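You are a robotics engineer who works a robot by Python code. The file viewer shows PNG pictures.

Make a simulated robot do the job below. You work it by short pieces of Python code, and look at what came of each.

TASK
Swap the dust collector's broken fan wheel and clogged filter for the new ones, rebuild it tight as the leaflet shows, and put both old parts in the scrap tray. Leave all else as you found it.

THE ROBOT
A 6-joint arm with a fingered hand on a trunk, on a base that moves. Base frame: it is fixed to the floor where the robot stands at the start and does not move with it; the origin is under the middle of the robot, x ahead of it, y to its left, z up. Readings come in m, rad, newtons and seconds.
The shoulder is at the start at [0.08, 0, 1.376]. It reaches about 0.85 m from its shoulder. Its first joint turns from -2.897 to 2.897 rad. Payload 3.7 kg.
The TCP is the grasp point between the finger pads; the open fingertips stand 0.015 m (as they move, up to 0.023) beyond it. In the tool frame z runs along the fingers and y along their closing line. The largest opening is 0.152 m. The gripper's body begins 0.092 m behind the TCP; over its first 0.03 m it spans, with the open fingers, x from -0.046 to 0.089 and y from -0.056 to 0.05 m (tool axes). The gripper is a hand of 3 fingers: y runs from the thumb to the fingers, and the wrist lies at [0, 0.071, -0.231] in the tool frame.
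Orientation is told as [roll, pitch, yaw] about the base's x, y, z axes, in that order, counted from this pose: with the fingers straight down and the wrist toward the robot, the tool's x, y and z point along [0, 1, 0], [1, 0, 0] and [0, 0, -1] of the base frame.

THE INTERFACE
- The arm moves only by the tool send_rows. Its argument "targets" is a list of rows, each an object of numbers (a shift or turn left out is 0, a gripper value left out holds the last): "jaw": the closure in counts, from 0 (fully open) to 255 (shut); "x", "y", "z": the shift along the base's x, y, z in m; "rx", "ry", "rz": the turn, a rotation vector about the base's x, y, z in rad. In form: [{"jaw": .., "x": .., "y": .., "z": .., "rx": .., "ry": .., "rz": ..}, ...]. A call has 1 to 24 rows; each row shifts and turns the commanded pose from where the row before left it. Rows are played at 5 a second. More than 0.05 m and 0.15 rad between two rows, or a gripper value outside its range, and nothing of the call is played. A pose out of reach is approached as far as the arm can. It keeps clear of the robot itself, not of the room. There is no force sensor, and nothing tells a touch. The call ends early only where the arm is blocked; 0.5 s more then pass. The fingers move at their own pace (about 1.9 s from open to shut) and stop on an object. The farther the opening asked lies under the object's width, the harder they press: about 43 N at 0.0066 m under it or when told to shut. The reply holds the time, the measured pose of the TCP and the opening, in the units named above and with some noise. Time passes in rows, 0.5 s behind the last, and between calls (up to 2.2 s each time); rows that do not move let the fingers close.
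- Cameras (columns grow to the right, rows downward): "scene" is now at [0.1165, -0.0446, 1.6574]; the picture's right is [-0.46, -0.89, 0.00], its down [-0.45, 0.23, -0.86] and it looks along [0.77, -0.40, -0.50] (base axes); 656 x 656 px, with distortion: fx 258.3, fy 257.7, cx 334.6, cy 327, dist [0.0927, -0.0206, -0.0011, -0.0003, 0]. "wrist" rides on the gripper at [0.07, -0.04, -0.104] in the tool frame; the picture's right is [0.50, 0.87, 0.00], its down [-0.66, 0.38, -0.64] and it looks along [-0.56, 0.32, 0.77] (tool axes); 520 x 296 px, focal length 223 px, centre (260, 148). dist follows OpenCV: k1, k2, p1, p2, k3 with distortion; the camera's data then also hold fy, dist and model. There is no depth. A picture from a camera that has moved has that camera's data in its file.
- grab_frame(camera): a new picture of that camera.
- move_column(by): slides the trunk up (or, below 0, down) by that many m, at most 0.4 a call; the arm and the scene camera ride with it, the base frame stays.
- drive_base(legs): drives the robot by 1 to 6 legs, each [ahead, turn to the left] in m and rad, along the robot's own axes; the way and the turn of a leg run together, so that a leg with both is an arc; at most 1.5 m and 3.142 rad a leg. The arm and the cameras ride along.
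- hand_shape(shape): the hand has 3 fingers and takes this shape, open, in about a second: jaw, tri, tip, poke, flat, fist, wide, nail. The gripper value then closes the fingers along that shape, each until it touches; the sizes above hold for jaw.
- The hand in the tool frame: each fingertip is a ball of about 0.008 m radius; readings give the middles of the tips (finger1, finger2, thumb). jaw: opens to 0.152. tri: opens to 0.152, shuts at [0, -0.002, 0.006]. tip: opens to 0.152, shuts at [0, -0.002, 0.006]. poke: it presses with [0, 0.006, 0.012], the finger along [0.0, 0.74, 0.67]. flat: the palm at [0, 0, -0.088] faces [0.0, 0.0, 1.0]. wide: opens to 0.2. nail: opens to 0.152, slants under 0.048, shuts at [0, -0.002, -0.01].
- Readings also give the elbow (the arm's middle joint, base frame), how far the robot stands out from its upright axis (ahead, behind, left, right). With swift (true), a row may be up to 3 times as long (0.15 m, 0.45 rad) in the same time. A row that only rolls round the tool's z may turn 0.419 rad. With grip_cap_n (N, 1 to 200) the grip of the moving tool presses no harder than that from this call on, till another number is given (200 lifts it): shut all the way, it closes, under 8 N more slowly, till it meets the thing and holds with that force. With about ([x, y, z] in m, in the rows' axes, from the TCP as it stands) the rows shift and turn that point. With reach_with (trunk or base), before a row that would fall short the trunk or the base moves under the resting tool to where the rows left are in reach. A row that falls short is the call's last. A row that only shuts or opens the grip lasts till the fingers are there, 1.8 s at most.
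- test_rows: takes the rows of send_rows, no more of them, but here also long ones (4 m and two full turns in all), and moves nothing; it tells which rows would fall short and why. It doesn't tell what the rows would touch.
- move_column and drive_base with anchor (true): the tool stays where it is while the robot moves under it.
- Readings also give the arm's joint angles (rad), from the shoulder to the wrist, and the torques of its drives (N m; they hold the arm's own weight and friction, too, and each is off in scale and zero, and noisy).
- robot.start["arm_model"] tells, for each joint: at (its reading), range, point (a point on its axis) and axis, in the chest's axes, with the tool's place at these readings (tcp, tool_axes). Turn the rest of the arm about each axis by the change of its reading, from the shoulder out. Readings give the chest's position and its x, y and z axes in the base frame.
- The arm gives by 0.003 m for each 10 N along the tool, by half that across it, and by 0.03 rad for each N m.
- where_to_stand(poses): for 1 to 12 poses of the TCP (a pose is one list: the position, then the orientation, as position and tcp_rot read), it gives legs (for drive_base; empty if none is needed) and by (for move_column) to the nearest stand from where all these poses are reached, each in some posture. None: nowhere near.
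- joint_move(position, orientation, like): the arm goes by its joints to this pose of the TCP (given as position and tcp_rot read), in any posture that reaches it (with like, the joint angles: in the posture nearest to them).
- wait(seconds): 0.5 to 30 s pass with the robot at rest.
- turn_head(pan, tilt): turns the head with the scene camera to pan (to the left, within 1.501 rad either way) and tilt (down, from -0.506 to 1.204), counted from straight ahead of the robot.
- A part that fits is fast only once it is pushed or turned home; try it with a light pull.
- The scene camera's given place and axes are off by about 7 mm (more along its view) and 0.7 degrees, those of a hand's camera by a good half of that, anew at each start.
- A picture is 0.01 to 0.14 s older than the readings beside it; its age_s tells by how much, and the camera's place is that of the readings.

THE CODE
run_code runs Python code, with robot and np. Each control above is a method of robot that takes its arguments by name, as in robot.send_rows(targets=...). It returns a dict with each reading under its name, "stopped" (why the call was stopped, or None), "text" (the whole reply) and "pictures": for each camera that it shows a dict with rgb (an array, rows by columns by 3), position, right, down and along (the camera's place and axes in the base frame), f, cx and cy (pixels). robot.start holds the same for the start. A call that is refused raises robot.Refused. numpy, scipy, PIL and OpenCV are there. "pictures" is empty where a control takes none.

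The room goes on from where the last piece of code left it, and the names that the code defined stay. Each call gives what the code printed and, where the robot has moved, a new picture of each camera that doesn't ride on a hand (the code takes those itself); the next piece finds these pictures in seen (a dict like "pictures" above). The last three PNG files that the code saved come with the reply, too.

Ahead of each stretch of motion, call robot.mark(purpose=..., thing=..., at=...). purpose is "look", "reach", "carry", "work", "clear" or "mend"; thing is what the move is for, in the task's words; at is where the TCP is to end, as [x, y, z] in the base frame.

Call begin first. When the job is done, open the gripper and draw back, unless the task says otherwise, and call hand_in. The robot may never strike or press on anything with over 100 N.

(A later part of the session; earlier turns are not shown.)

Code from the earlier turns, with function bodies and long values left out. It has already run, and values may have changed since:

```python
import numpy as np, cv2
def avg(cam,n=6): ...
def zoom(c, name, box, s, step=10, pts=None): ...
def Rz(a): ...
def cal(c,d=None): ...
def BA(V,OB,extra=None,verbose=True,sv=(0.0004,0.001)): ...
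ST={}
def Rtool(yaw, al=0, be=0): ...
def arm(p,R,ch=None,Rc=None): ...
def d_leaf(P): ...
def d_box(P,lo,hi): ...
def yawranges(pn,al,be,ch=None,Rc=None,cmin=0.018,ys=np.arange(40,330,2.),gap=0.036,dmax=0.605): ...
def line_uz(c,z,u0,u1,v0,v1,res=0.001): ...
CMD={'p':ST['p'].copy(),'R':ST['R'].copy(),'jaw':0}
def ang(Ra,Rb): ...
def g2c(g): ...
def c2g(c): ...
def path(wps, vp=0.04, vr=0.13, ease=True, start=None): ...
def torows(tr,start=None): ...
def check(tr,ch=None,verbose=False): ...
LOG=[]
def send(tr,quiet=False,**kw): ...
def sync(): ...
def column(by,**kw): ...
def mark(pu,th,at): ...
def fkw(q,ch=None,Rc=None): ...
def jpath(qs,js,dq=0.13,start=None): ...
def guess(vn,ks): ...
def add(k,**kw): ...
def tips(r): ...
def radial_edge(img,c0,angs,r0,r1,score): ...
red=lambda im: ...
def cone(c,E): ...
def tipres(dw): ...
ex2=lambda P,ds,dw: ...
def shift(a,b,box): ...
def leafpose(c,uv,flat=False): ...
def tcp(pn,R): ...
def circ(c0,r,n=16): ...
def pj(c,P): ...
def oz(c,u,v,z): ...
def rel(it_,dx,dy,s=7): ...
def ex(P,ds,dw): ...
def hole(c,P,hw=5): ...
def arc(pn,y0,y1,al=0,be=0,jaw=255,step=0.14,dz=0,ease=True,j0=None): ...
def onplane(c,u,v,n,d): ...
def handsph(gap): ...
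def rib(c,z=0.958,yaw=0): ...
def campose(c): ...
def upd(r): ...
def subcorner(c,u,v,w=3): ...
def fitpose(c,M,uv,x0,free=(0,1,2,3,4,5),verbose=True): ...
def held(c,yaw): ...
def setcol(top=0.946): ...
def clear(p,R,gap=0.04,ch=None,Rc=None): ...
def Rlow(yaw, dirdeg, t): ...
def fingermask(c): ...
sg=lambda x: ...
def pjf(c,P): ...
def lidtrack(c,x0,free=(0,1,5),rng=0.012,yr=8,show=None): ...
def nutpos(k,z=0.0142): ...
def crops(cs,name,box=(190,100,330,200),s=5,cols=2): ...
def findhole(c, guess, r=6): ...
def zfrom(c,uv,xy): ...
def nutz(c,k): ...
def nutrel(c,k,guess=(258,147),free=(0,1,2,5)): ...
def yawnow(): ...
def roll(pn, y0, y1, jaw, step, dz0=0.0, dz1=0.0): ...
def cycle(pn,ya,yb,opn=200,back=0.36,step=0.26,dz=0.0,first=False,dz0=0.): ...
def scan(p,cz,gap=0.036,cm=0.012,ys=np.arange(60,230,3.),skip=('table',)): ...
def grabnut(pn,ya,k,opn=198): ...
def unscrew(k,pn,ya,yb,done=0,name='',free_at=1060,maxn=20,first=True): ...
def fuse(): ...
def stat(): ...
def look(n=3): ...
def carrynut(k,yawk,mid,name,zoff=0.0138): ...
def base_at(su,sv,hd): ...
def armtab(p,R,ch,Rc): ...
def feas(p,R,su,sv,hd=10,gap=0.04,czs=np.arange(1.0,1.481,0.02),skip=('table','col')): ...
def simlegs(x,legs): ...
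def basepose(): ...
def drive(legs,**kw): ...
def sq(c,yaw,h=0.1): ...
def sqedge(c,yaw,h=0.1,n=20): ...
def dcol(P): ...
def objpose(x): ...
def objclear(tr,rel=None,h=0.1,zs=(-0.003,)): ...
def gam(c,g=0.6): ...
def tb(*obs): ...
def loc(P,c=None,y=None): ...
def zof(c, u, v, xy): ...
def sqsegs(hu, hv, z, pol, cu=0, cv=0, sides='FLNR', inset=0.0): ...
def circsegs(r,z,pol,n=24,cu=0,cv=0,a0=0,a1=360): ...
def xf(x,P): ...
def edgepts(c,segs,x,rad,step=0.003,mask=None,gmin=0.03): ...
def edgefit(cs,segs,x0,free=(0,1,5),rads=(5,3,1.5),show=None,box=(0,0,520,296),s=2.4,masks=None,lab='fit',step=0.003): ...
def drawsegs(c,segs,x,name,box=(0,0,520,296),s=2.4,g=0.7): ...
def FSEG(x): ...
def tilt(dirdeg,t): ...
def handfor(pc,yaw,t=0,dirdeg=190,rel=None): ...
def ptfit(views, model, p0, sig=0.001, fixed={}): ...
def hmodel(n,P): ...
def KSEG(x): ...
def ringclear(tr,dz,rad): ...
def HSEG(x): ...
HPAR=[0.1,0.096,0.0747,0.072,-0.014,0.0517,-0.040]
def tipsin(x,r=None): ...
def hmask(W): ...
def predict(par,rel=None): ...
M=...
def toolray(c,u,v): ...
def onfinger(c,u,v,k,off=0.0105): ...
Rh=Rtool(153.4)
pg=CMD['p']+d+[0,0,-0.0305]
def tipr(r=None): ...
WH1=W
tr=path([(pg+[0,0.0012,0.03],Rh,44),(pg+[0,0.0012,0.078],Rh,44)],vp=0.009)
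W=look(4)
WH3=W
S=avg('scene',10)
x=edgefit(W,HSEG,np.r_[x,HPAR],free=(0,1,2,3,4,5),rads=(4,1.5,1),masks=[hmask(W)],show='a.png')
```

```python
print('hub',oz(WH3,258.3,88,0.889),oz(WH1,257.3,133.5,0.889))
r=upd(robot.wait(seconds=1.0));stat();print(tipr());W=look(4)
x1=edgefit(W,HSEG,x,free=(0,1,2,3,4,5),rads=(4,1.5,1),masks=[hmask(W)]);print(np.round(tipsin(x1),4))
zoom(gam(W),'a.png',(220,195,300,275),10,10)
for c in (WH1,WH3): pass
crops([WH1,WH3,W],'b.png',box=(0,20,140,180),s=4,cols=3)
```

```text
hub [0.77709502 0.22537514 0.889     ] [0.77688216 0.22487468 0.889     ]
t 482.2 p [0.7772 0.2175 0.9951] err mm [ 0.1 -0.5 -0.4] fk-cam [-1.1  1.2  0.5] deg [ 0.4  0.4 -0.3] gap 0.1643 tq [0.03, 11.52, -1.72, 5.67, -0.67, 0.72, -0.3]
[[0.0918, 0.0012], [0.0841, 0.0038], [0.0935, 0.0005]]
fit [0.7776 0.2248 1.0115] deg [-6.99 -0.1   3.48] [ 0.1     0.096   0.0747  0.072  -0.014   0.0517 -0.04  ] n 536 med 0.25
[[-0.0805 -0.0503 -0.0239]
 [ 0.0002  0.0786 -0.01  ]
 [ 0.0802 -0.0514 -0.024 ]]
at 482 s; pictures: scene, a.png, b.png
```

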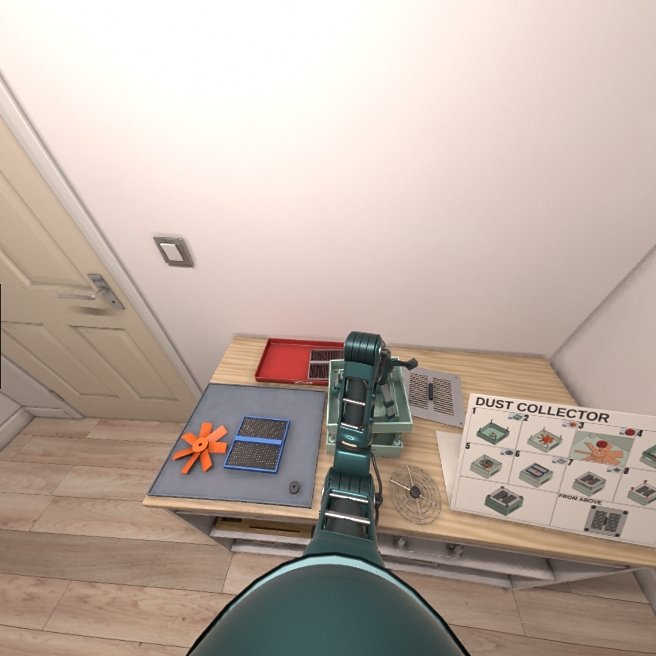

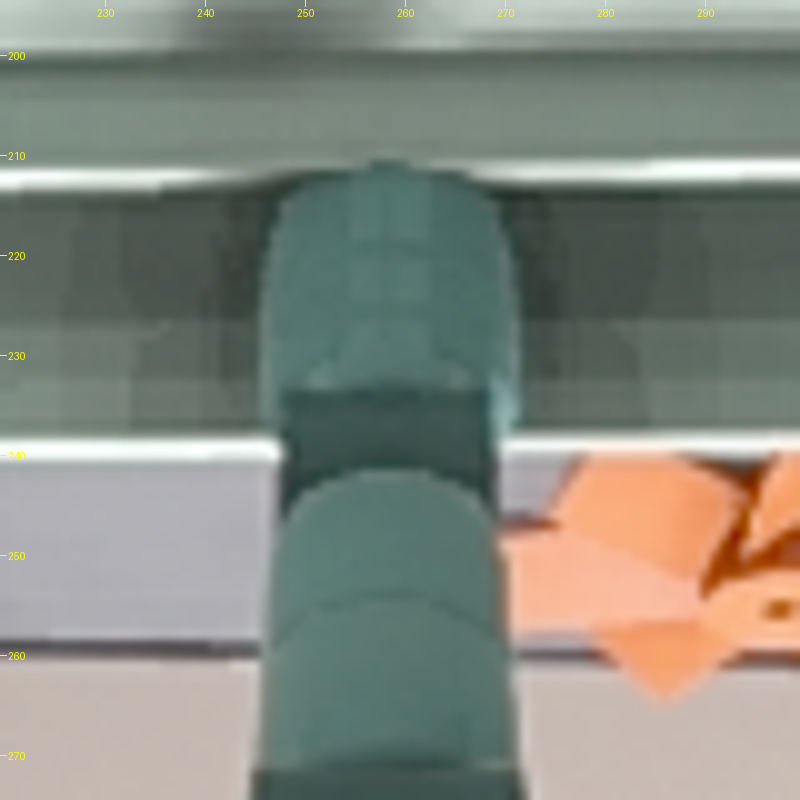

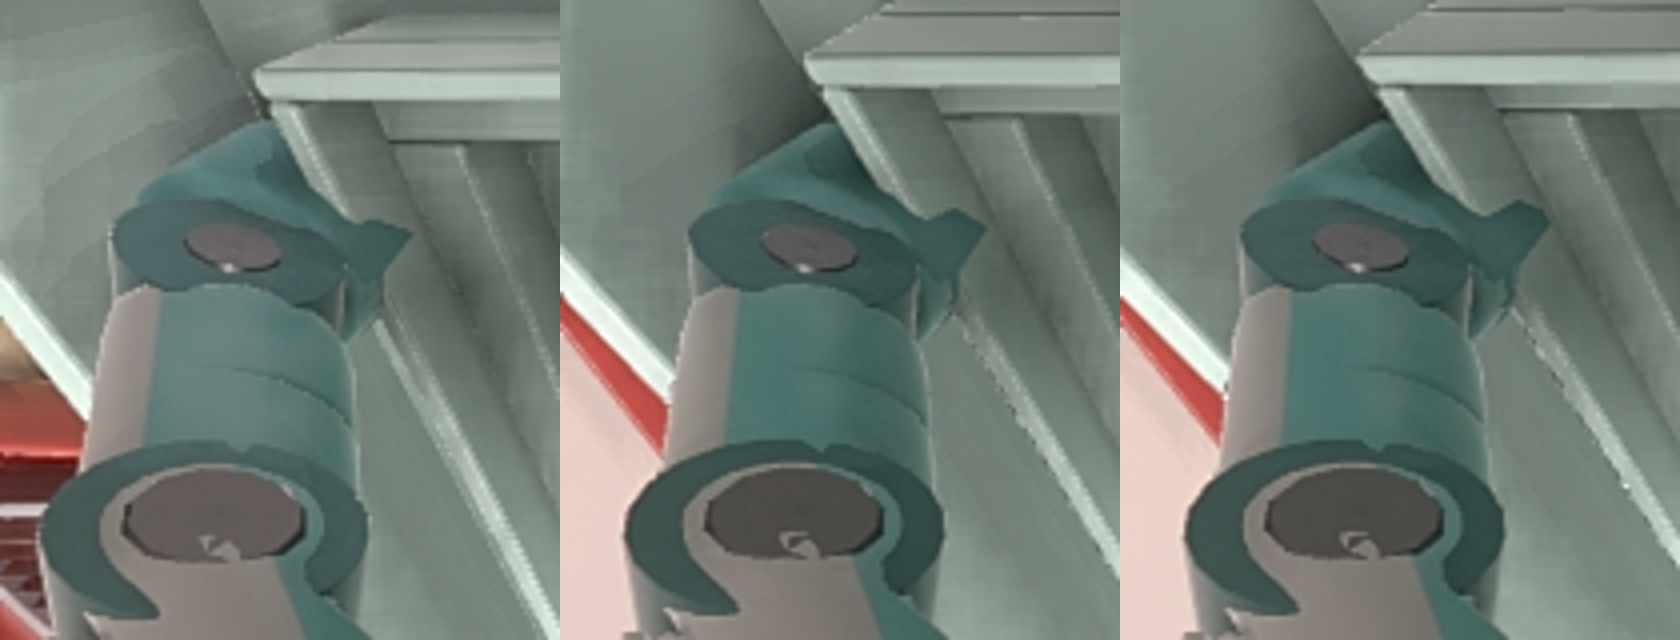

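```python
x=x1;pl=np.array([0,-0.051,-0.02])
xt=np.array([0.7778,0.2183,1.000,0,0,x[5]])
d=(xf(xt,pl)-xf(x,pl))[0];print(d,np.round(xf(x,[[0.087,0.087,-0.045],[-0.087,0.087,-0.045]]),4))
mark('mend','upper housing',CMD['p']+d)
r=send(path([(CMD['p']+d,Rh,44)],vp=0.005));print(tipr());W=look(4)
x=edgefit(W,HSEG,np.r_[xt,HPAR],free=(0,1,2,3,4,5),rads=(7,4,1.5,1),masks=[hmask(W)],show='a.png');print(np.round(tipsin(x),4));print(np.round(xf(x,sq([0,0],0,0.087)+[0,0,-0.045]),4))
S=avg('scene',10);zoom(gam(S,.8),'b.png',(305,350,435,470),8,10)
```

```text
[ 0.00011442 -0.00443029 -0.01786213] [[0.8594 0.3108 0.9561]
 [0.6857 0.3002 0.9564]]
t 483.7 p [0.775  0.2122 0.9774] err mm [-2.2 -1.3 -0.2] fk-cam [-0.5  0.5  0.2] deg [ 0.6  0.4 -0.3] gap 0.1706 tq [-1.15, 9.93, -1.46, 5.59, -0.53, 0.64, -0.18]
[[0.093, -0.0003], [0.0881, 0.0027], [0.0955, -0.0014]]
fit [0.7758 0.2179 1.0001] deg [-0.03  0.08  3.29] [ 0.1     0.096   0.0747  0.072  -0.014   0.0517 -0.04  ] n 472 med 0.24
[[-0.0817 -0.052  -0.0226]
 [-0.0011  0.0825 -0.0244]
 [ 0.0818 -0.0531 -0.0222]]
[[0.8676 0.136  0.955 ]
 [0.8576 0.3097 0.955 ]
 [0.6839 0.2997 0.9552]
 [0.6939 0.126  0.9553]]
at 484 s; pictures: scene, a.png, b.png
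```

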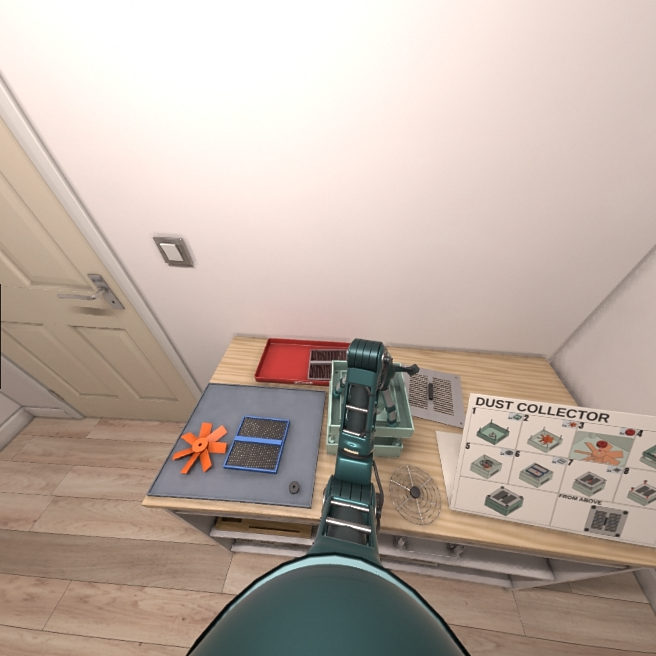

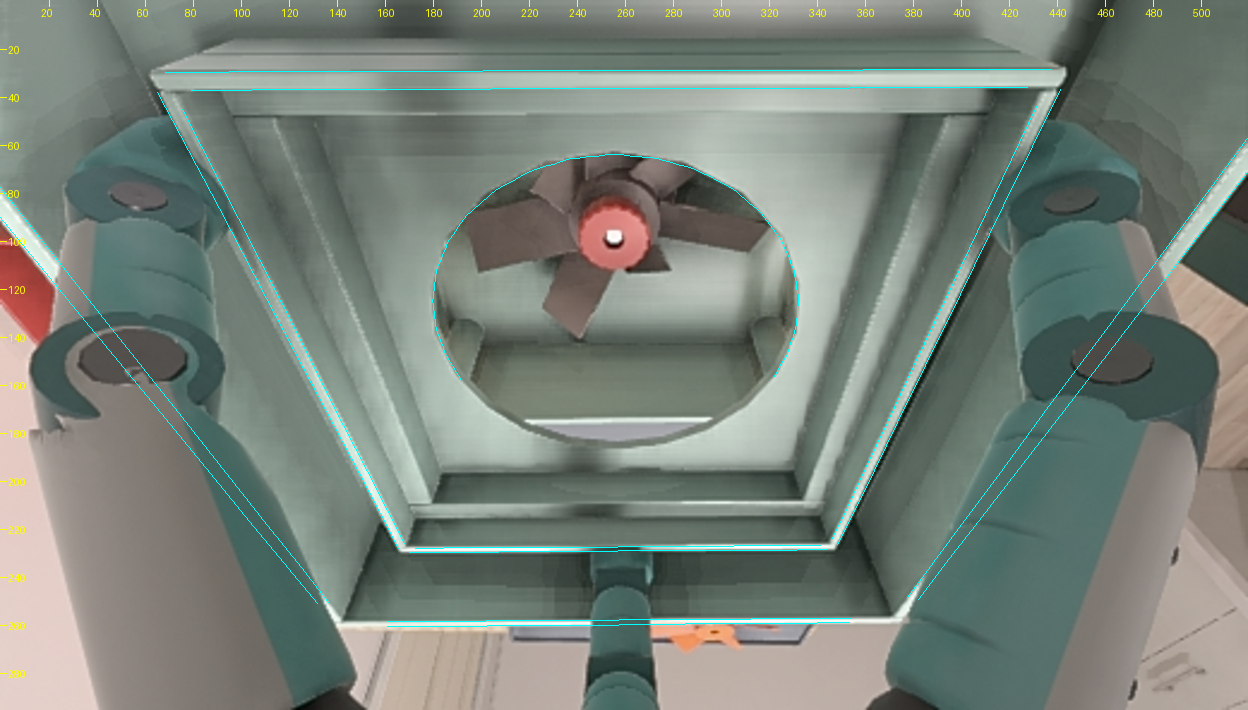

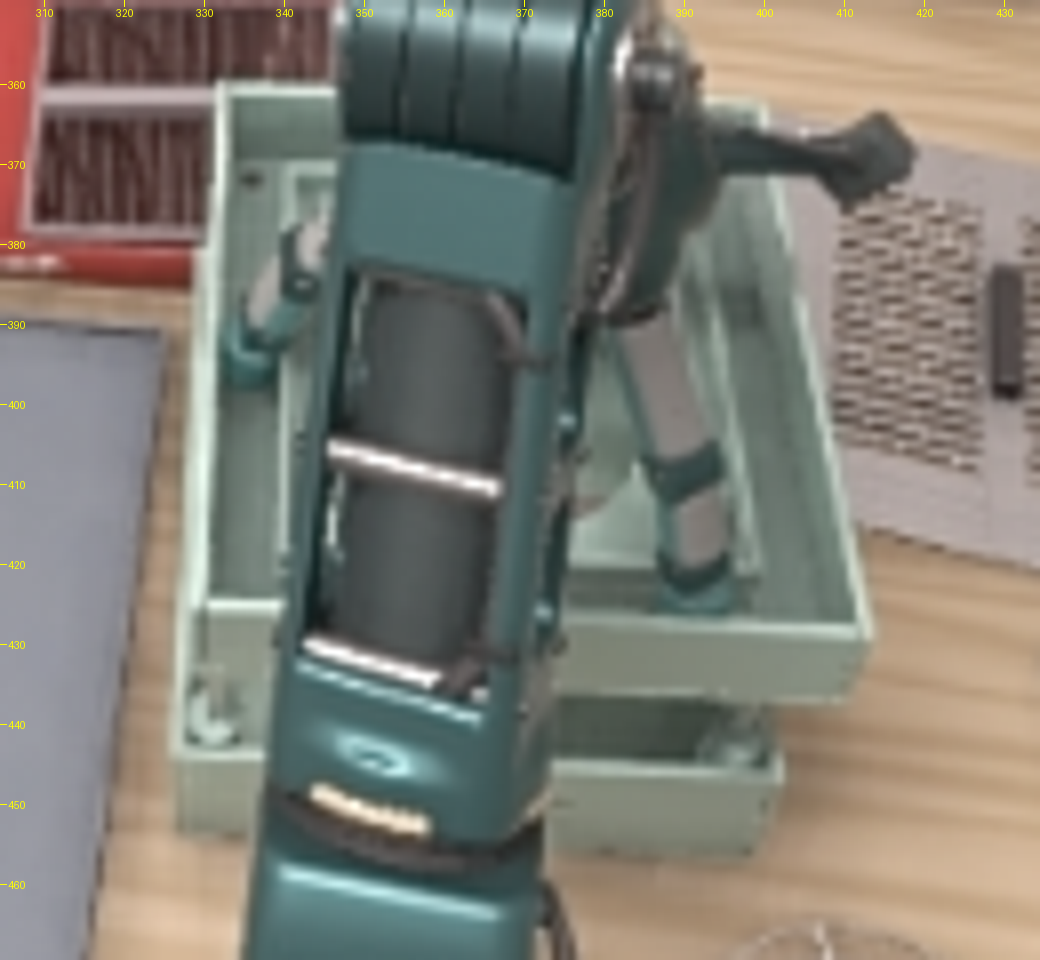

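```python
p0=CMD['p'].copy();XH=x.copy()
r=send([(p0,Rh,23)]);print(tipr());W=look(3)
x=edgefit(W,HSEG,x,free=(0,1,2,3,4,5),rads=(4,1.5,1),masks=[hmask(W)]);print(np.round(tipsin(x),4))
if abs(x[2]-1.0)<0.003:
    pa=x[:3]+Rz(x[5])@[0,0.0475,0]+[0.001,0.002,0]
    tr=path([(p0+[0.001,0,0.034],Rh,23),((p0+pa)/2*[1,1,0]+[0,0,1.02],Rh,23),(pa*[1,1,0]+[0,0,1.011],Rh,23)],vp=[0.011,0.02,0.02]);bad=check(tr)
    if not bad:
        r=send(tr);print(tipr());W=look(4)
        x=edgefit(W,HSEG,x,free=(0,1,2,3,4,5),rads=(4,1.5,1),masks=[hmask(W)],show='a.png');print(np.round(tipsin(x),4))
```

```text
t 485.0 p [0.7751 0.2107 0.9768] err mm [-2.1 -2.7 -0.8] fk-cam [-1.8 -0.5  1.5] deg [ 0.   0.3 -0.3] gap 0.1813 tq [-1.63, 10.4, -1.57, 5.71, -0.02, 0.67, 0.12]
[[0.0982, -0.0038], [0.0963, -0.0006], [0.1003, -0.0033]]
fit [0.7755 0.2186 1.0012] deg [ 0.33 -0.01  3.13] [ 0.1     0.096   0.0747  0.072  -0.014   0.0517 -0.04  ] n 497 med 0.23
[[-0.0862 -0.0565 -0.0198]
 [-0.0009  0.0883 -0.0242]
 [ 0.0862 -0.0579 -0.0212]]
rows 7 bad [] d 0.385..0.397 maxdq 0.06 {'armleaf': (0.22, 0), 'handleaf': (0.113, 0), 'wall': (0.242, 1), 'table': (0.135, 0), 'col': (0.015, 0), 'armcol': (0.086, 4), 'tN': (0.14, 0), 'tF': (0.262, 0), 'tR': (0.14, 0), 'tL': (0.302, 6)}
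t 487.4 p [0.772  0.2671 1.0081] err mm [-1.9 -1.  -2.9] fk-cam [-1.4 -0.4  2. ] deg [-0.1  0.3 -0.2] gap 0.1827 tq [-1.35, 10.85, -1.61, 5.06, -0.26, 0.71, 0.05]
[[0.1001, -0.0035], [0.099, -0.0033], [0.1003, -0.0033]]
fit [0.7764 0.2191 0.9997] deg [0.39 0.33 3.73] [ 0.1     0.096   0.0747  0.072  -0.014   0.0517 -0.04  ] n 194 med 0.22
[[-0.0883 -0.0014  0.012 ]
 [-0.0007  0.1472  0.0106]
 [ 0.0853 -0.0023  0.0118]]
at 487 s; pictures: scene, a.png
```

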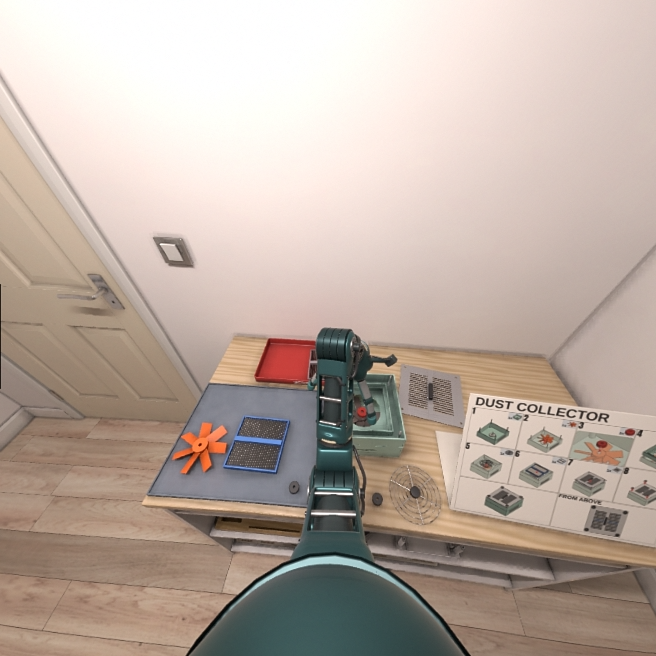

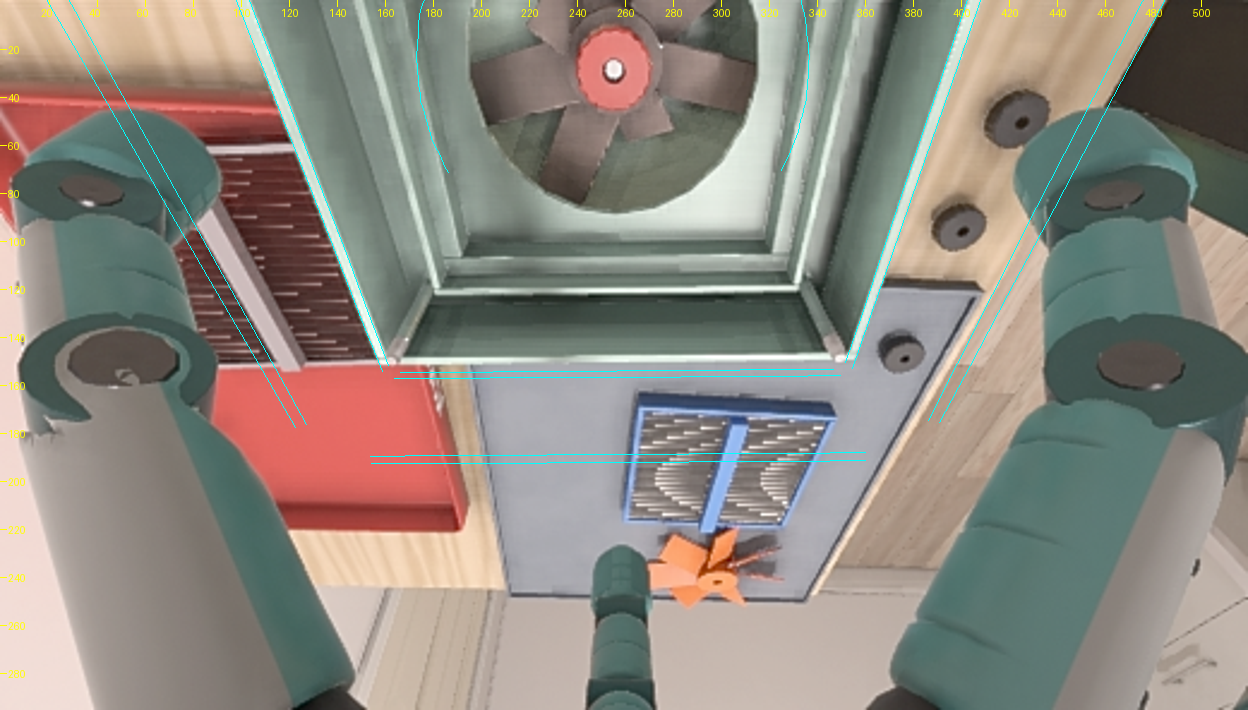

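```python
def HSEG(x):
    a,ai,c,ci,zc,rh,zf=x[6:13]
    return sqsegs(a,a,0,0,inset=0.018)+sqsegs(ai,ai,0,-1,inset=0.015)+sqsegs(c,c,zc,1,inset=0.003)+sqsegs(ci,ci,zc,-1,inset=0.003)+circsegs(rh,zf,-1,n=20,a0=-200,a1=20)+circsegs(rh,zf-0.003,-1,n=8,a0=50,a1=130)
x=edgefit(W,HSEG,np.r_[0.777,0.2255,0.942,0,0,0.06,HPAR],free=(0,1,2,3,4,5),rads=(5,3,1.5,1),masks=[hmask(W)],show='a.png')
x=edgefit(W,HSEG,np.r_[x[:3],0,0,x[5:]],free=(0,1,2,5),rads=(1.5,1),masks=[hmask(W)]);print(np.round(tipsin(x),4),'hub',oz(W,255,28.5,0.889));WH4=W
S=avg('scene',10);zoom(gam(S,.8),'b.png',(305,350,435,470),8,10)
```

```text
fit [0.7763 0.2249 0.9422] deg [ 0.41 -0.13  3.7 ] [ 0.1     0.096   0.0747  0.072  -0.014   0.0517 -0.04  ] n 506 med 0.25
fit [0.7764 0.2253 0.9423] deg [0.   0.   3.71] [ 0.1     0.096   0.0747  0.072  -0.014   0.0517 -0.04  ] n 503 med 0.23
[[-0.0885 -0.0077  0.0698]
 [-0.001   0.1409  0.0689]
 [ 0.085  -0.0086  0.0687]] hub [0.77669022 0.22513856 0.889     ]
at 487 s; pictures: a.png, b.png
```

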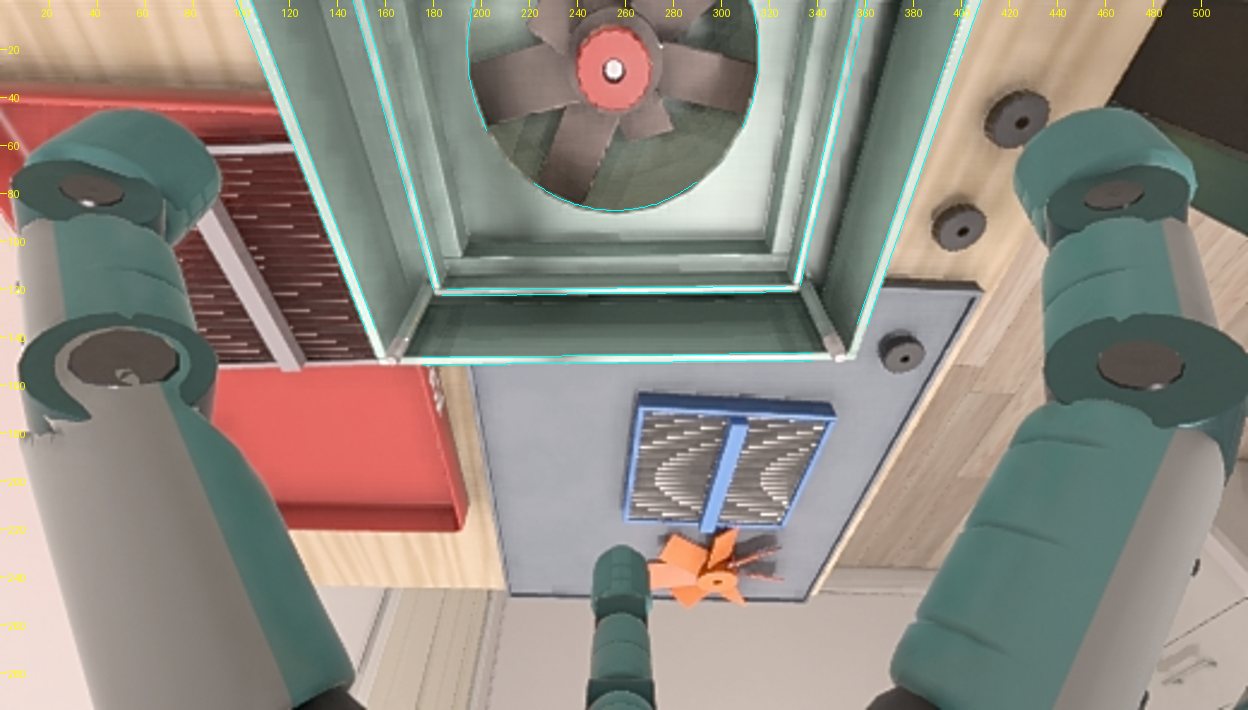

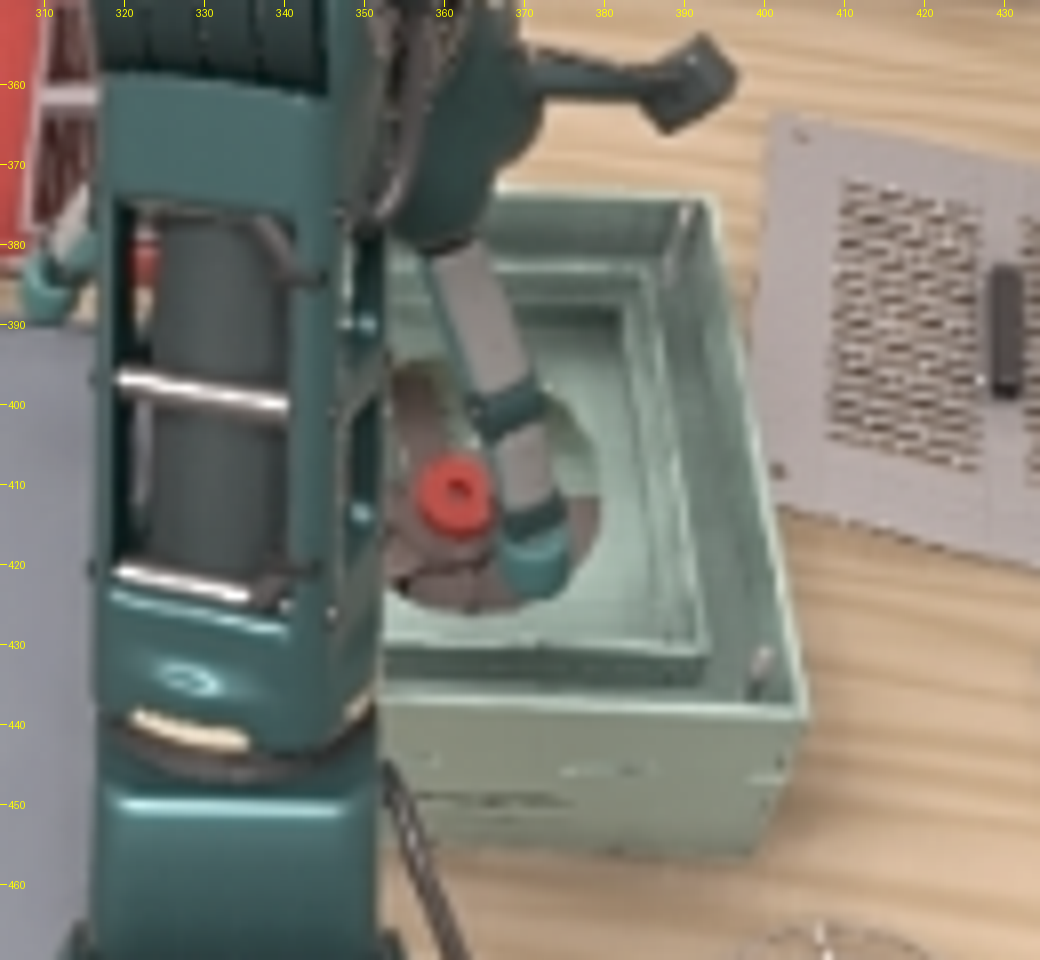

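```python
XH=x.copy();Rh=Rtool(153.7)
d=Rz(x[5])@[0.0017,0.0058,0];pg=CMD['p']+d+[0,0,-0.0925];mark('reach','upper housing',pg)
r=send(path([(CMD['p']+d+[0,0,-0.045],Rh,23),(pg+[0,0,0.022],Rh,23)],vp=[0.02,0.01]));W=look(3)
x=edgefit(W,HSEG,XH,free=(0,1,2,5),rads=(3,1.5,1),masks=[hmask(W)]);T=tipsin(x);print(np.round(T,4))
e=np.array([-(T[0,0]+T[2,0])/2,-0.0025-(T[0,1]+T[2,1])/2,-0.0225-(T[0,2]+T[2,2])/2]);print(e)
if np.abs(e[:2]).max()<0.003:
    pg=CMD['p']+Rz(x[5])@e
    r=send(path([(pg+[0,0,0.014],Rh,23),(pg,Rh,23)],vp=0.007));W=look(3)
    x=edgefit(W,HSEG,XH,free=(0,1,2,5),rads=(3,1.5,1),masks=[hmask(W)],show='a.png');print(np.round(tipsin(x),4),tipr())
```

```text
t 489.0 p [0.7742 0.274  0.9392] err mm [-1.  -0.  -1.3] fk-cam [-0.8 -0.9  1.7] deg [-0.1  0.4 -0.1] gap 0.1827 tq [-1.42, 10.13, -1.68, 6.54, -0.31, 0.8, 0.07]
fit [0.7765 0.2251 0.9426] deg [0.   0.   3.64] [ 0.1     0.096   0.0747  0.072  -0.014   0.0517 -0.04  ] n 403 med 0.24
[[-0.0856 -0.0015  0.0007]
 [ 0.0007  0.1479 -0.0003]
 [ 0.0867 -0.0002  0.0004]]
[-0.00052608 -0.00165361 -0.02307138]
t 490.3 p [0.7724 0.2726 0.9152] err mm [-2.4  0.3 -2.2] fk-cam [-1.2 -0.9  2. ] deg [-0.1  0.4 -0. ] gap 0.1827 tq [-1.58, 9.81, -1.38, 6.22, -0.5, 0.71, 0.07]
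fit [0.776  0.2257 0.9419] deg [0.   0.   3.68] [ 0.1     0.096   0.0747  0.072  -0.014   0.0517 -0.04  ] n 357 med 0.26
[[-0.087  -0.0034 -0.0226]
 [-0.0007  0.1459 -0.0235]
 [ 0.0853 -0.0022 -0.023 ]] [[0.1001, -0.0035], [0.099, -0.0033], [0.0989, -0.0043]]
at 490 s; pictures: scene, a.png
```

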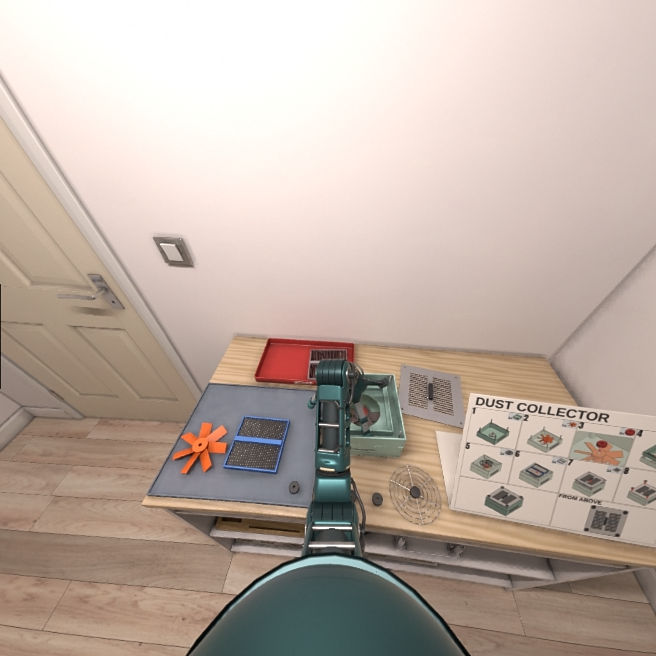

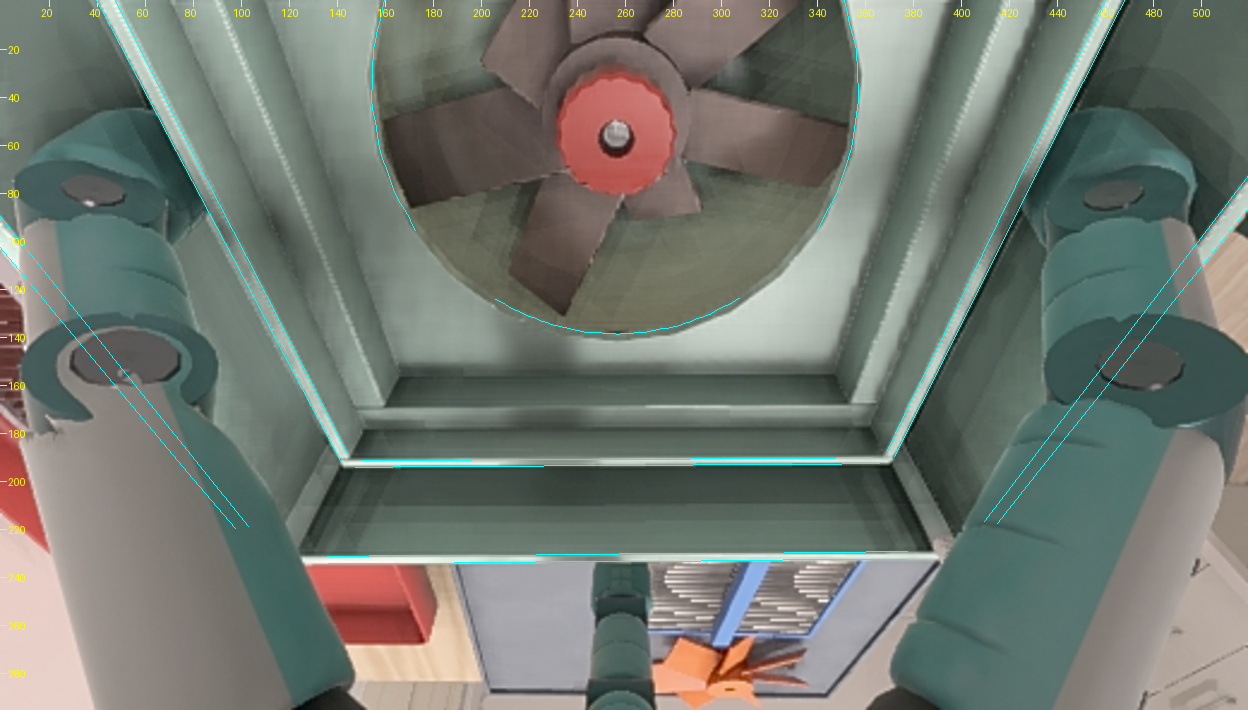

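```python
r=send([(pg,Rh,46)]*3,grip_cap_n=28);print(tipr());W=look(4)
x=edgefit(W,HSEG,x,free=(0,1,2,5),rads=(3,1.5,1),masks=[hmask(W)]);print(np.round(tipsin(x),4));XH1=x.copy();WH1=W
mark('carry','upper housing',[0.91,0.04,0.86])
REL=(ST['R'].T@(x[:3]-ST['pm']),ST['R'].T@Rz(x[5]))
r=send(path([(pg+[0,0,0.02],Rh,46)],vp=0.005));print(tipr());W=look(4)
x=edgefit(W,HSEG,predict(HPAR),free=(0,1,2,3,4,5),rads=(7,4,1.5,1),masks=[hmask(W)],show='a.png');print(np.round(tipsin(x),4))
```

```text
t 491.6 p [0.7725 0.2716 0.9163] err mm [-2.3 -0.6 -1.2] fk-cam [-1.8  0.9  2. ] deg [-0.1  0.2 -0.1] gap 0.1585 tq [-1.35, 9.59, -1.38, 6.26, -0.04, 0.75, 0.08]
[[0.0913, 0.0016], [0.0599, 0.009], [0.0935, -0.0007]]
fit [0.7768 0.2257 0.9421] deg [0.   0.   3.45] [ 0.1     0.096   0.0747  0.072  -0.014   0.0517 -0.04  ] n 350 med 0.24
[[-0.0808  0.0007 -0.027 ]
 [-0.0017  0.1061 -0.0349]
 [ 0.0797 -0.0002 -0.0253]]
t 493.3 p [0.7733 0.2712 0.934 ] err mm [-1.5 -1.1 -3.5] fk-cam [-1.6  0.8  2.3] deg [ 0.2  0.4 -0.1] gap 0.1508 tq [-1.39, 12.12, -1.69, 6.5, -0.55, 0.92, -0.01]
[[0.0925, 0.0011], [0.0805, 0.0051], [0.0935, -0.0007]]
fit [0.7768 0.2323 0.9576] deg [-0.   -1.27  1.54] [ 0.1     0.096   0.0747  0.072  -0.014   0.0517 -0.04  ] n 144 med 0.19
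[[-0.0812 -0.0106 -0.0226]
 [-0.005   0.1194 -0.0283]
 [ 0.0796 -0.0047 -0.0254]]
at 493 s; pictures: scene, a.png
```

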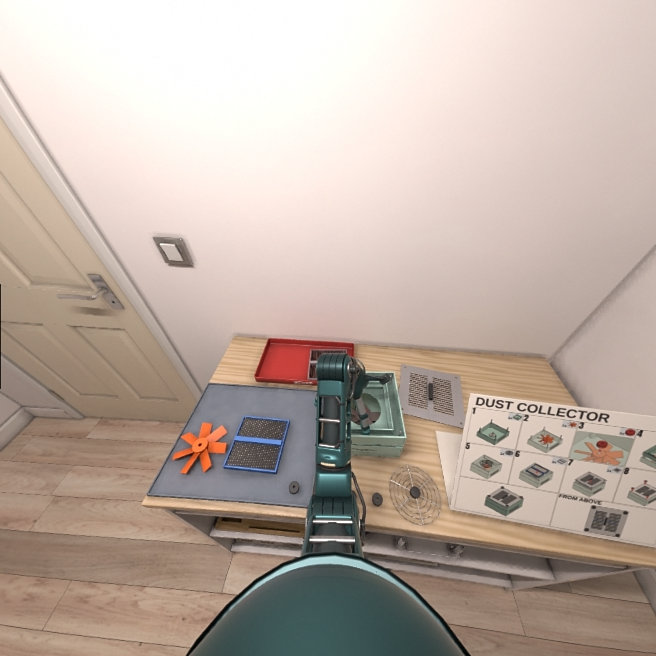

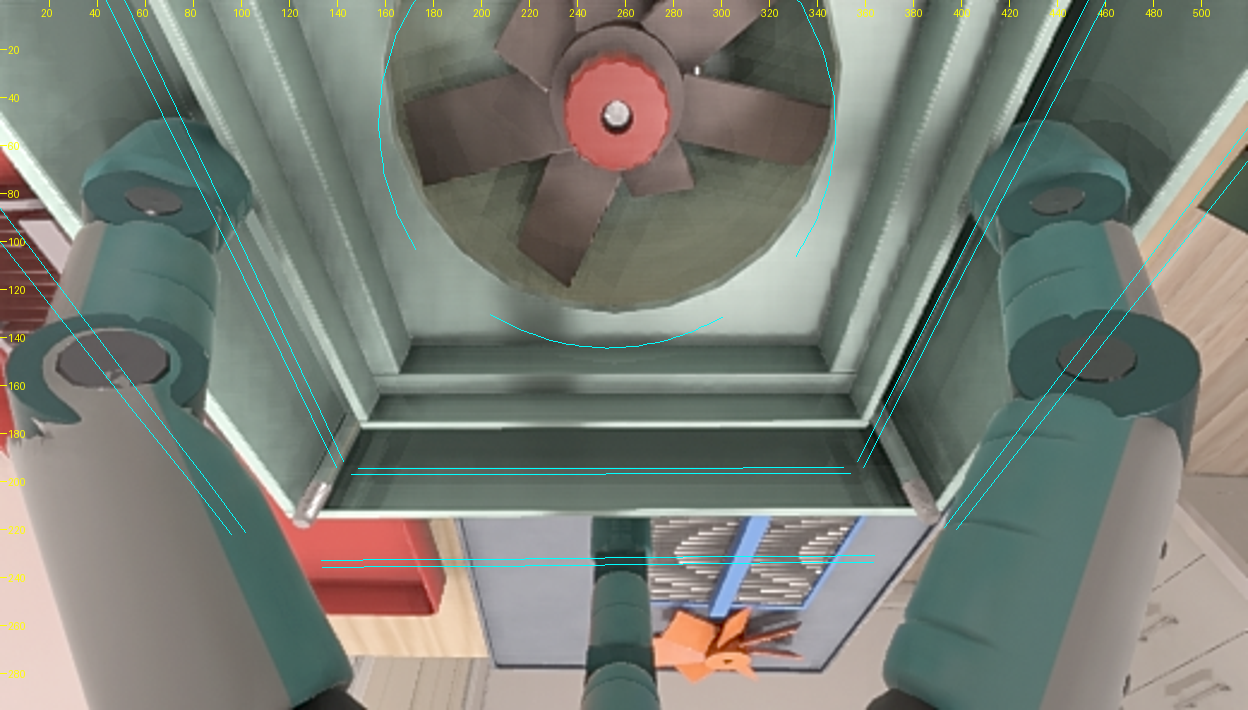

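```python
x=edgefit(W,HSEG,np.r_[0.7768,0.2257,0.946,0,0,0.06,HPAR],free=(0,1,2,3,4,5),rads=(7,4,1.5,1),masks=[hmask(W)],show='a.png');print(np.round(tipsin(x),4));print(np.round(xf(x,sq([0,0],0)),4))
for t in LOG[-8:]: print([l for l in t.split('\n') if l.startswith(('t:','finger'))])
```

```text
fit [0.777  0.2257 0.9488] deg [-1.94 -0.12  3.43] [ 0.1     0.096   0.0747  0.072  -0.014   0.0517 -0.04  ] n 378 med 0.24
[[-0.0808 -0.0008 -0.0155]
 [-0.0002  0.1267 -0.0154]
 [ 0.0802 -0.0002 -0.015 ]]
[[0.8828 0.1319 0.9523]
 [0.8708 0.3315 0.9456]
 [0.6712 0.3195 0.9453]
 [0.6832 0.12   0.9521]]
['t: 481.2', 'finger_gap: 0.1639', 'fingertips: [[0.0801, 0.0459, 0.0006], [-0.0735, 0.0426, 0.0034], [-0.0007, -0.0935, 0.0005]]']
['t: 483.7', 'finger_gap: 0.1706', 'fingertips: [[0.0807, 0.0463, -0.0003], [-0.0761, 0.0444, 0.0027], [-0.0007, -0.0955, -0.0014]]']
['t: 485.0', 'finger_gap: 0.1813', 'fingertips: [[0.0847, 0.0496, -0.0038], [-0.0833, 0.0483, -0.0006], [-0.0004, -0.1003, -0.0033]]']
['t: 487.4', 'finger_gap: 0.1827', 'fingertips: [[0.0869, 0.0497, -0.0035], [-0.0856, 0.0497, -0.0033], [-0.0004, -0.1003, -0.0033]]']
['t: 489.0', 'finger_gap: 0.1827', 'fingertips: [[0.0869, 0.0497, -0.0035], [-0.0856, 0.0497, -0.0033], [-0.0004, -0.0989, -0.0043]]']
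['t: 490.3', 'finger_gap: 0.1827', 'fingertips: [[0.0869, 0.0497, -0.0035], [-0.0856, 0.0497, -0.0033], [-0.0004, -0.0989, -0.0043]]']
['t: 491.6', 'finger_gap: 0.1585', 'fingertips: [[0.0788, 0.0462, 0.0016], [-0.0519, 0.03, 0.009], [-0.0002, -0.0935, -0.0007]]']
['t: 493.3', 'finger_gap: 0.1508', 'fingertips: [[0.0804, 0.0458, 0.0011], [-0.0702, 0.0393, 0.0051], [-0.0002, -0.0935, -0.0007]]']
at 493 s; pictures: a.png
```

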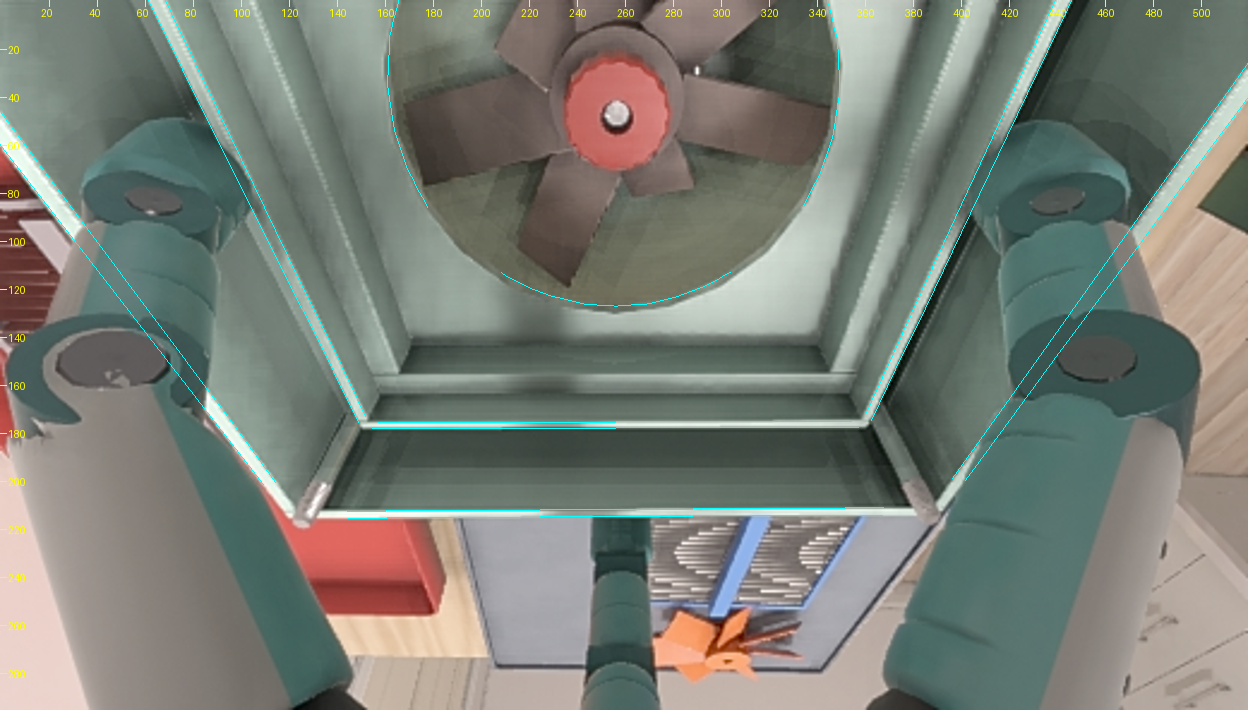

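```python
mark('mend','upper housing',CMD['p']-[0,0,0.01])
p1=CMD['p']-[0,0,0.0105];p2=p1+Rz(x[5])@[0.0003,0.0045,0]
r=send(path([(p1,Rh,46)],vp=0.005)+[(p1,Rh,23),(p2,Rh,23),(p2,Rh,23)]);W=look(3)
x=edgefit(W,HSEG,np.r_[0.7768,0.2257,0.942,0,0,0.06,HPAR],free=(0,1,2,3,4,5),rads=(5,3,1.5,1),masks=[hmask(W)]);print(np.round(tipsin(x),4),tipr())
r=send([(p2,Rh,0)]*2,grip_cap_n=200);W=look(3)
x=edgefit(W,HSEG,x,free=(0,1,2,3,4,5),rads=(5,3,1.5,1),masks=[hmask(W)],show='a.png');print(np.round(tipsin(x),4),tipr())
```

```text
t 495.7 p [0.773  0.2765 0.9237] err mm [-1.9 -0.3 -3.2] fk-cam [-0.1  0.4 -0.2] deg [-0.   0.4  0. ] gap 0.1809 tq [-1.04, 9.62, -1.51, 6.29, -0.35, 0.61, 0.02]
fit [0.7763 0.2253 0.9412] deg [0.48 0.02 3.61] [ 0.1     0.096   0.0747  0.072  -0.014   0.0517 -0.04  ] n 347 med 0.21
[[-8.620e-02  1.500e-03 -1.300e-02]
 [ 1.000e-04  1.499e-01 -1.630e-02]
 [ 8.530e-02  1.600e-03 -1.470e-02]] [[0.0994, -0.004], [0.0987, -0.0025], [0.0987, -0.0033]]
t 501.4 p [0.7714 0.2757 0.9243] err mm [-3.5 -1.1 -2.6] fk-cam [ 0.6  0.4 -1.3] deg [-0.4  1.9  0.4] gap 0.1856 tq [-1.0, 11.12, -1.59, 6.4, -0.24, 1.84, 0.75]
fit [0.7767 0.225  0.942 ] deg [ 0.44 -0.26  3.37] [ 0.1     0.096   0.0747  0.072  -0.014   0.0517 -0.04  ] n 355 med 0.24
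[[-0.0853  0.0009 -0.0165]
 [-0.0034  0.1606 -0.0102]
 [ 0.0872  0.0017 -0.0125]] [[0.0967, 0.0022], [0.1097, -0.0092], [0.1021, -0.0085]]
at 501 s; pictures: scene, a.png
```

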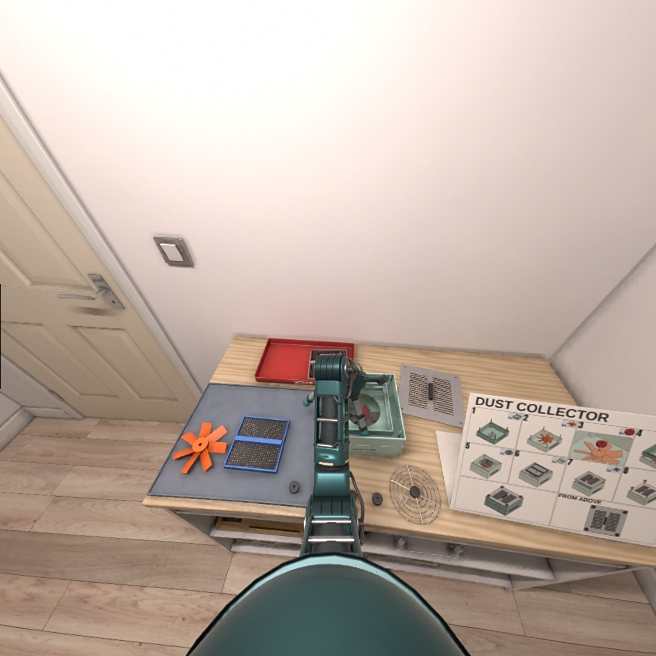

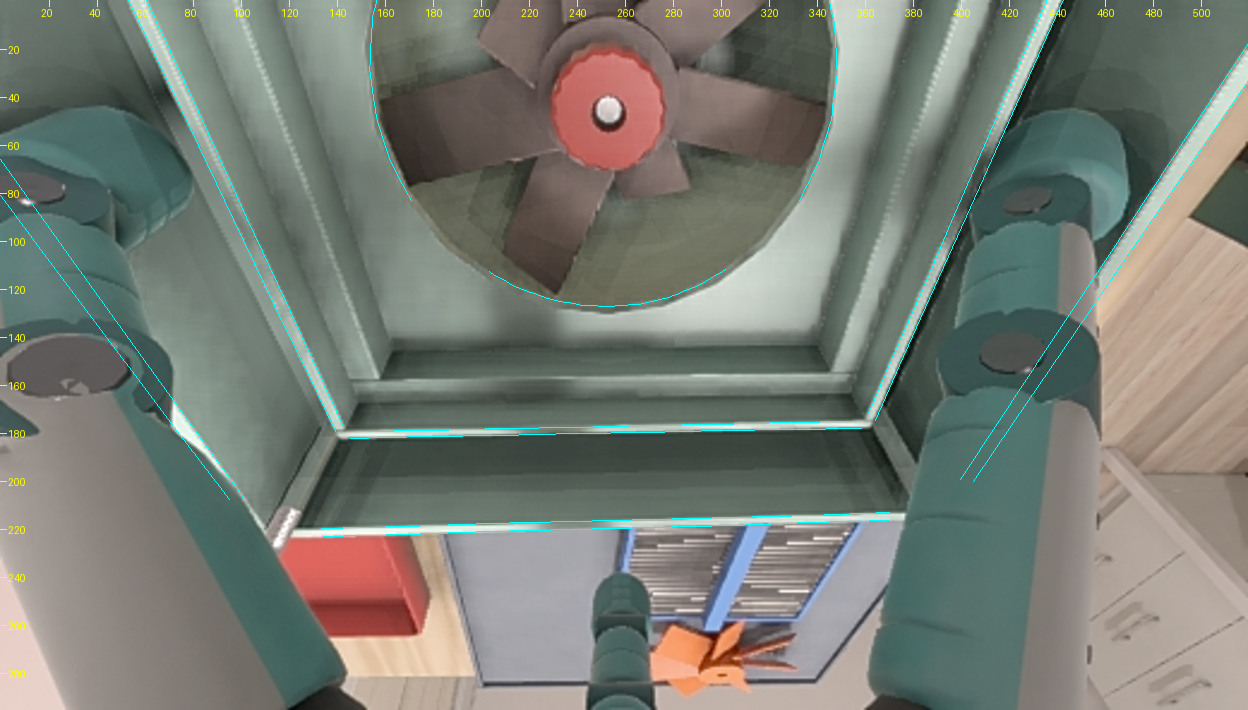

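```python
Wa=W
Ws=[robot.grab_frame(camera='wrist') for i in range(2)];print([w.get('t') for w in Ws],Ws[0]['text'][:300])
r=upd(robot.wait(seconds=0.5));stat();print(tipr());Wb=look(2)
crops([Wa,Ws[1]['pictures']['wrist'],Wb],'a.png',box=(0,0,520,296),s=1,cols=2)
for c in (Wa,Wb): print(np.round(tipsin(edgefit(c,HSEG,x,free=(0,1,2,3,4,5),rads=(5,3,1.5,1),masks=[hmask(c)])),4))
print([onfinger(Wa,u,v,k) for u,v,k in [(427.5,83,0),(421,146,0),(14,78,2),(28,152,2)]])
```

```text
[None, None] taken
t 504.0 p [0.7711 0.2757 0.9239] err mm [-3.7 -1.1 -3.1] fk-cam [-1.4  0.5  0.9] deg [-0.5  1.9  0.6] gap 0.1852 tq [-0.92, 11.06, -1.78, 6.68, -0.25, 2.19, 0.87]
[[0.0955, 0.0018], [0.1097, -0.0092], [0.1037, -0.0075]]
fit [0.7768 0.225  0.942 ] deg [ 0.44 -0.26  3.37] [ 0.1     0.096   0.0747  0.072  -0.014   0.0517 -0.04  ] n 355 med 0.24
[[-0.0847  0.0018 -0.0165]
 [-0.0039  0.1606 -0.0109]
 [ 0.0881  0.0005 -0.0138]]
fit [0.7772 0.225  0.9415] deg [ 0.43 -0.38  3.35] [ 0.1     0.096   0.0747  0.072  -0.014   0.0517 -0.04  ] n 355 med 0.24
[[-0.0852  0.0019 -0.0158]
 [-0.0044  0.1607 -0.0102]
 [ 0.0877  0.0006 -0.0134]]
[(np.float64(0.0853), np.float64(-0.0202)), (np.float64(0.0681), np.float64(-0.0496)), (np.float64(0.0999), np.float64(-0.0331)), (np.float64(0.079), np.float64(-0.0589))]
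at 504 s; pictures: scene, a.png
```

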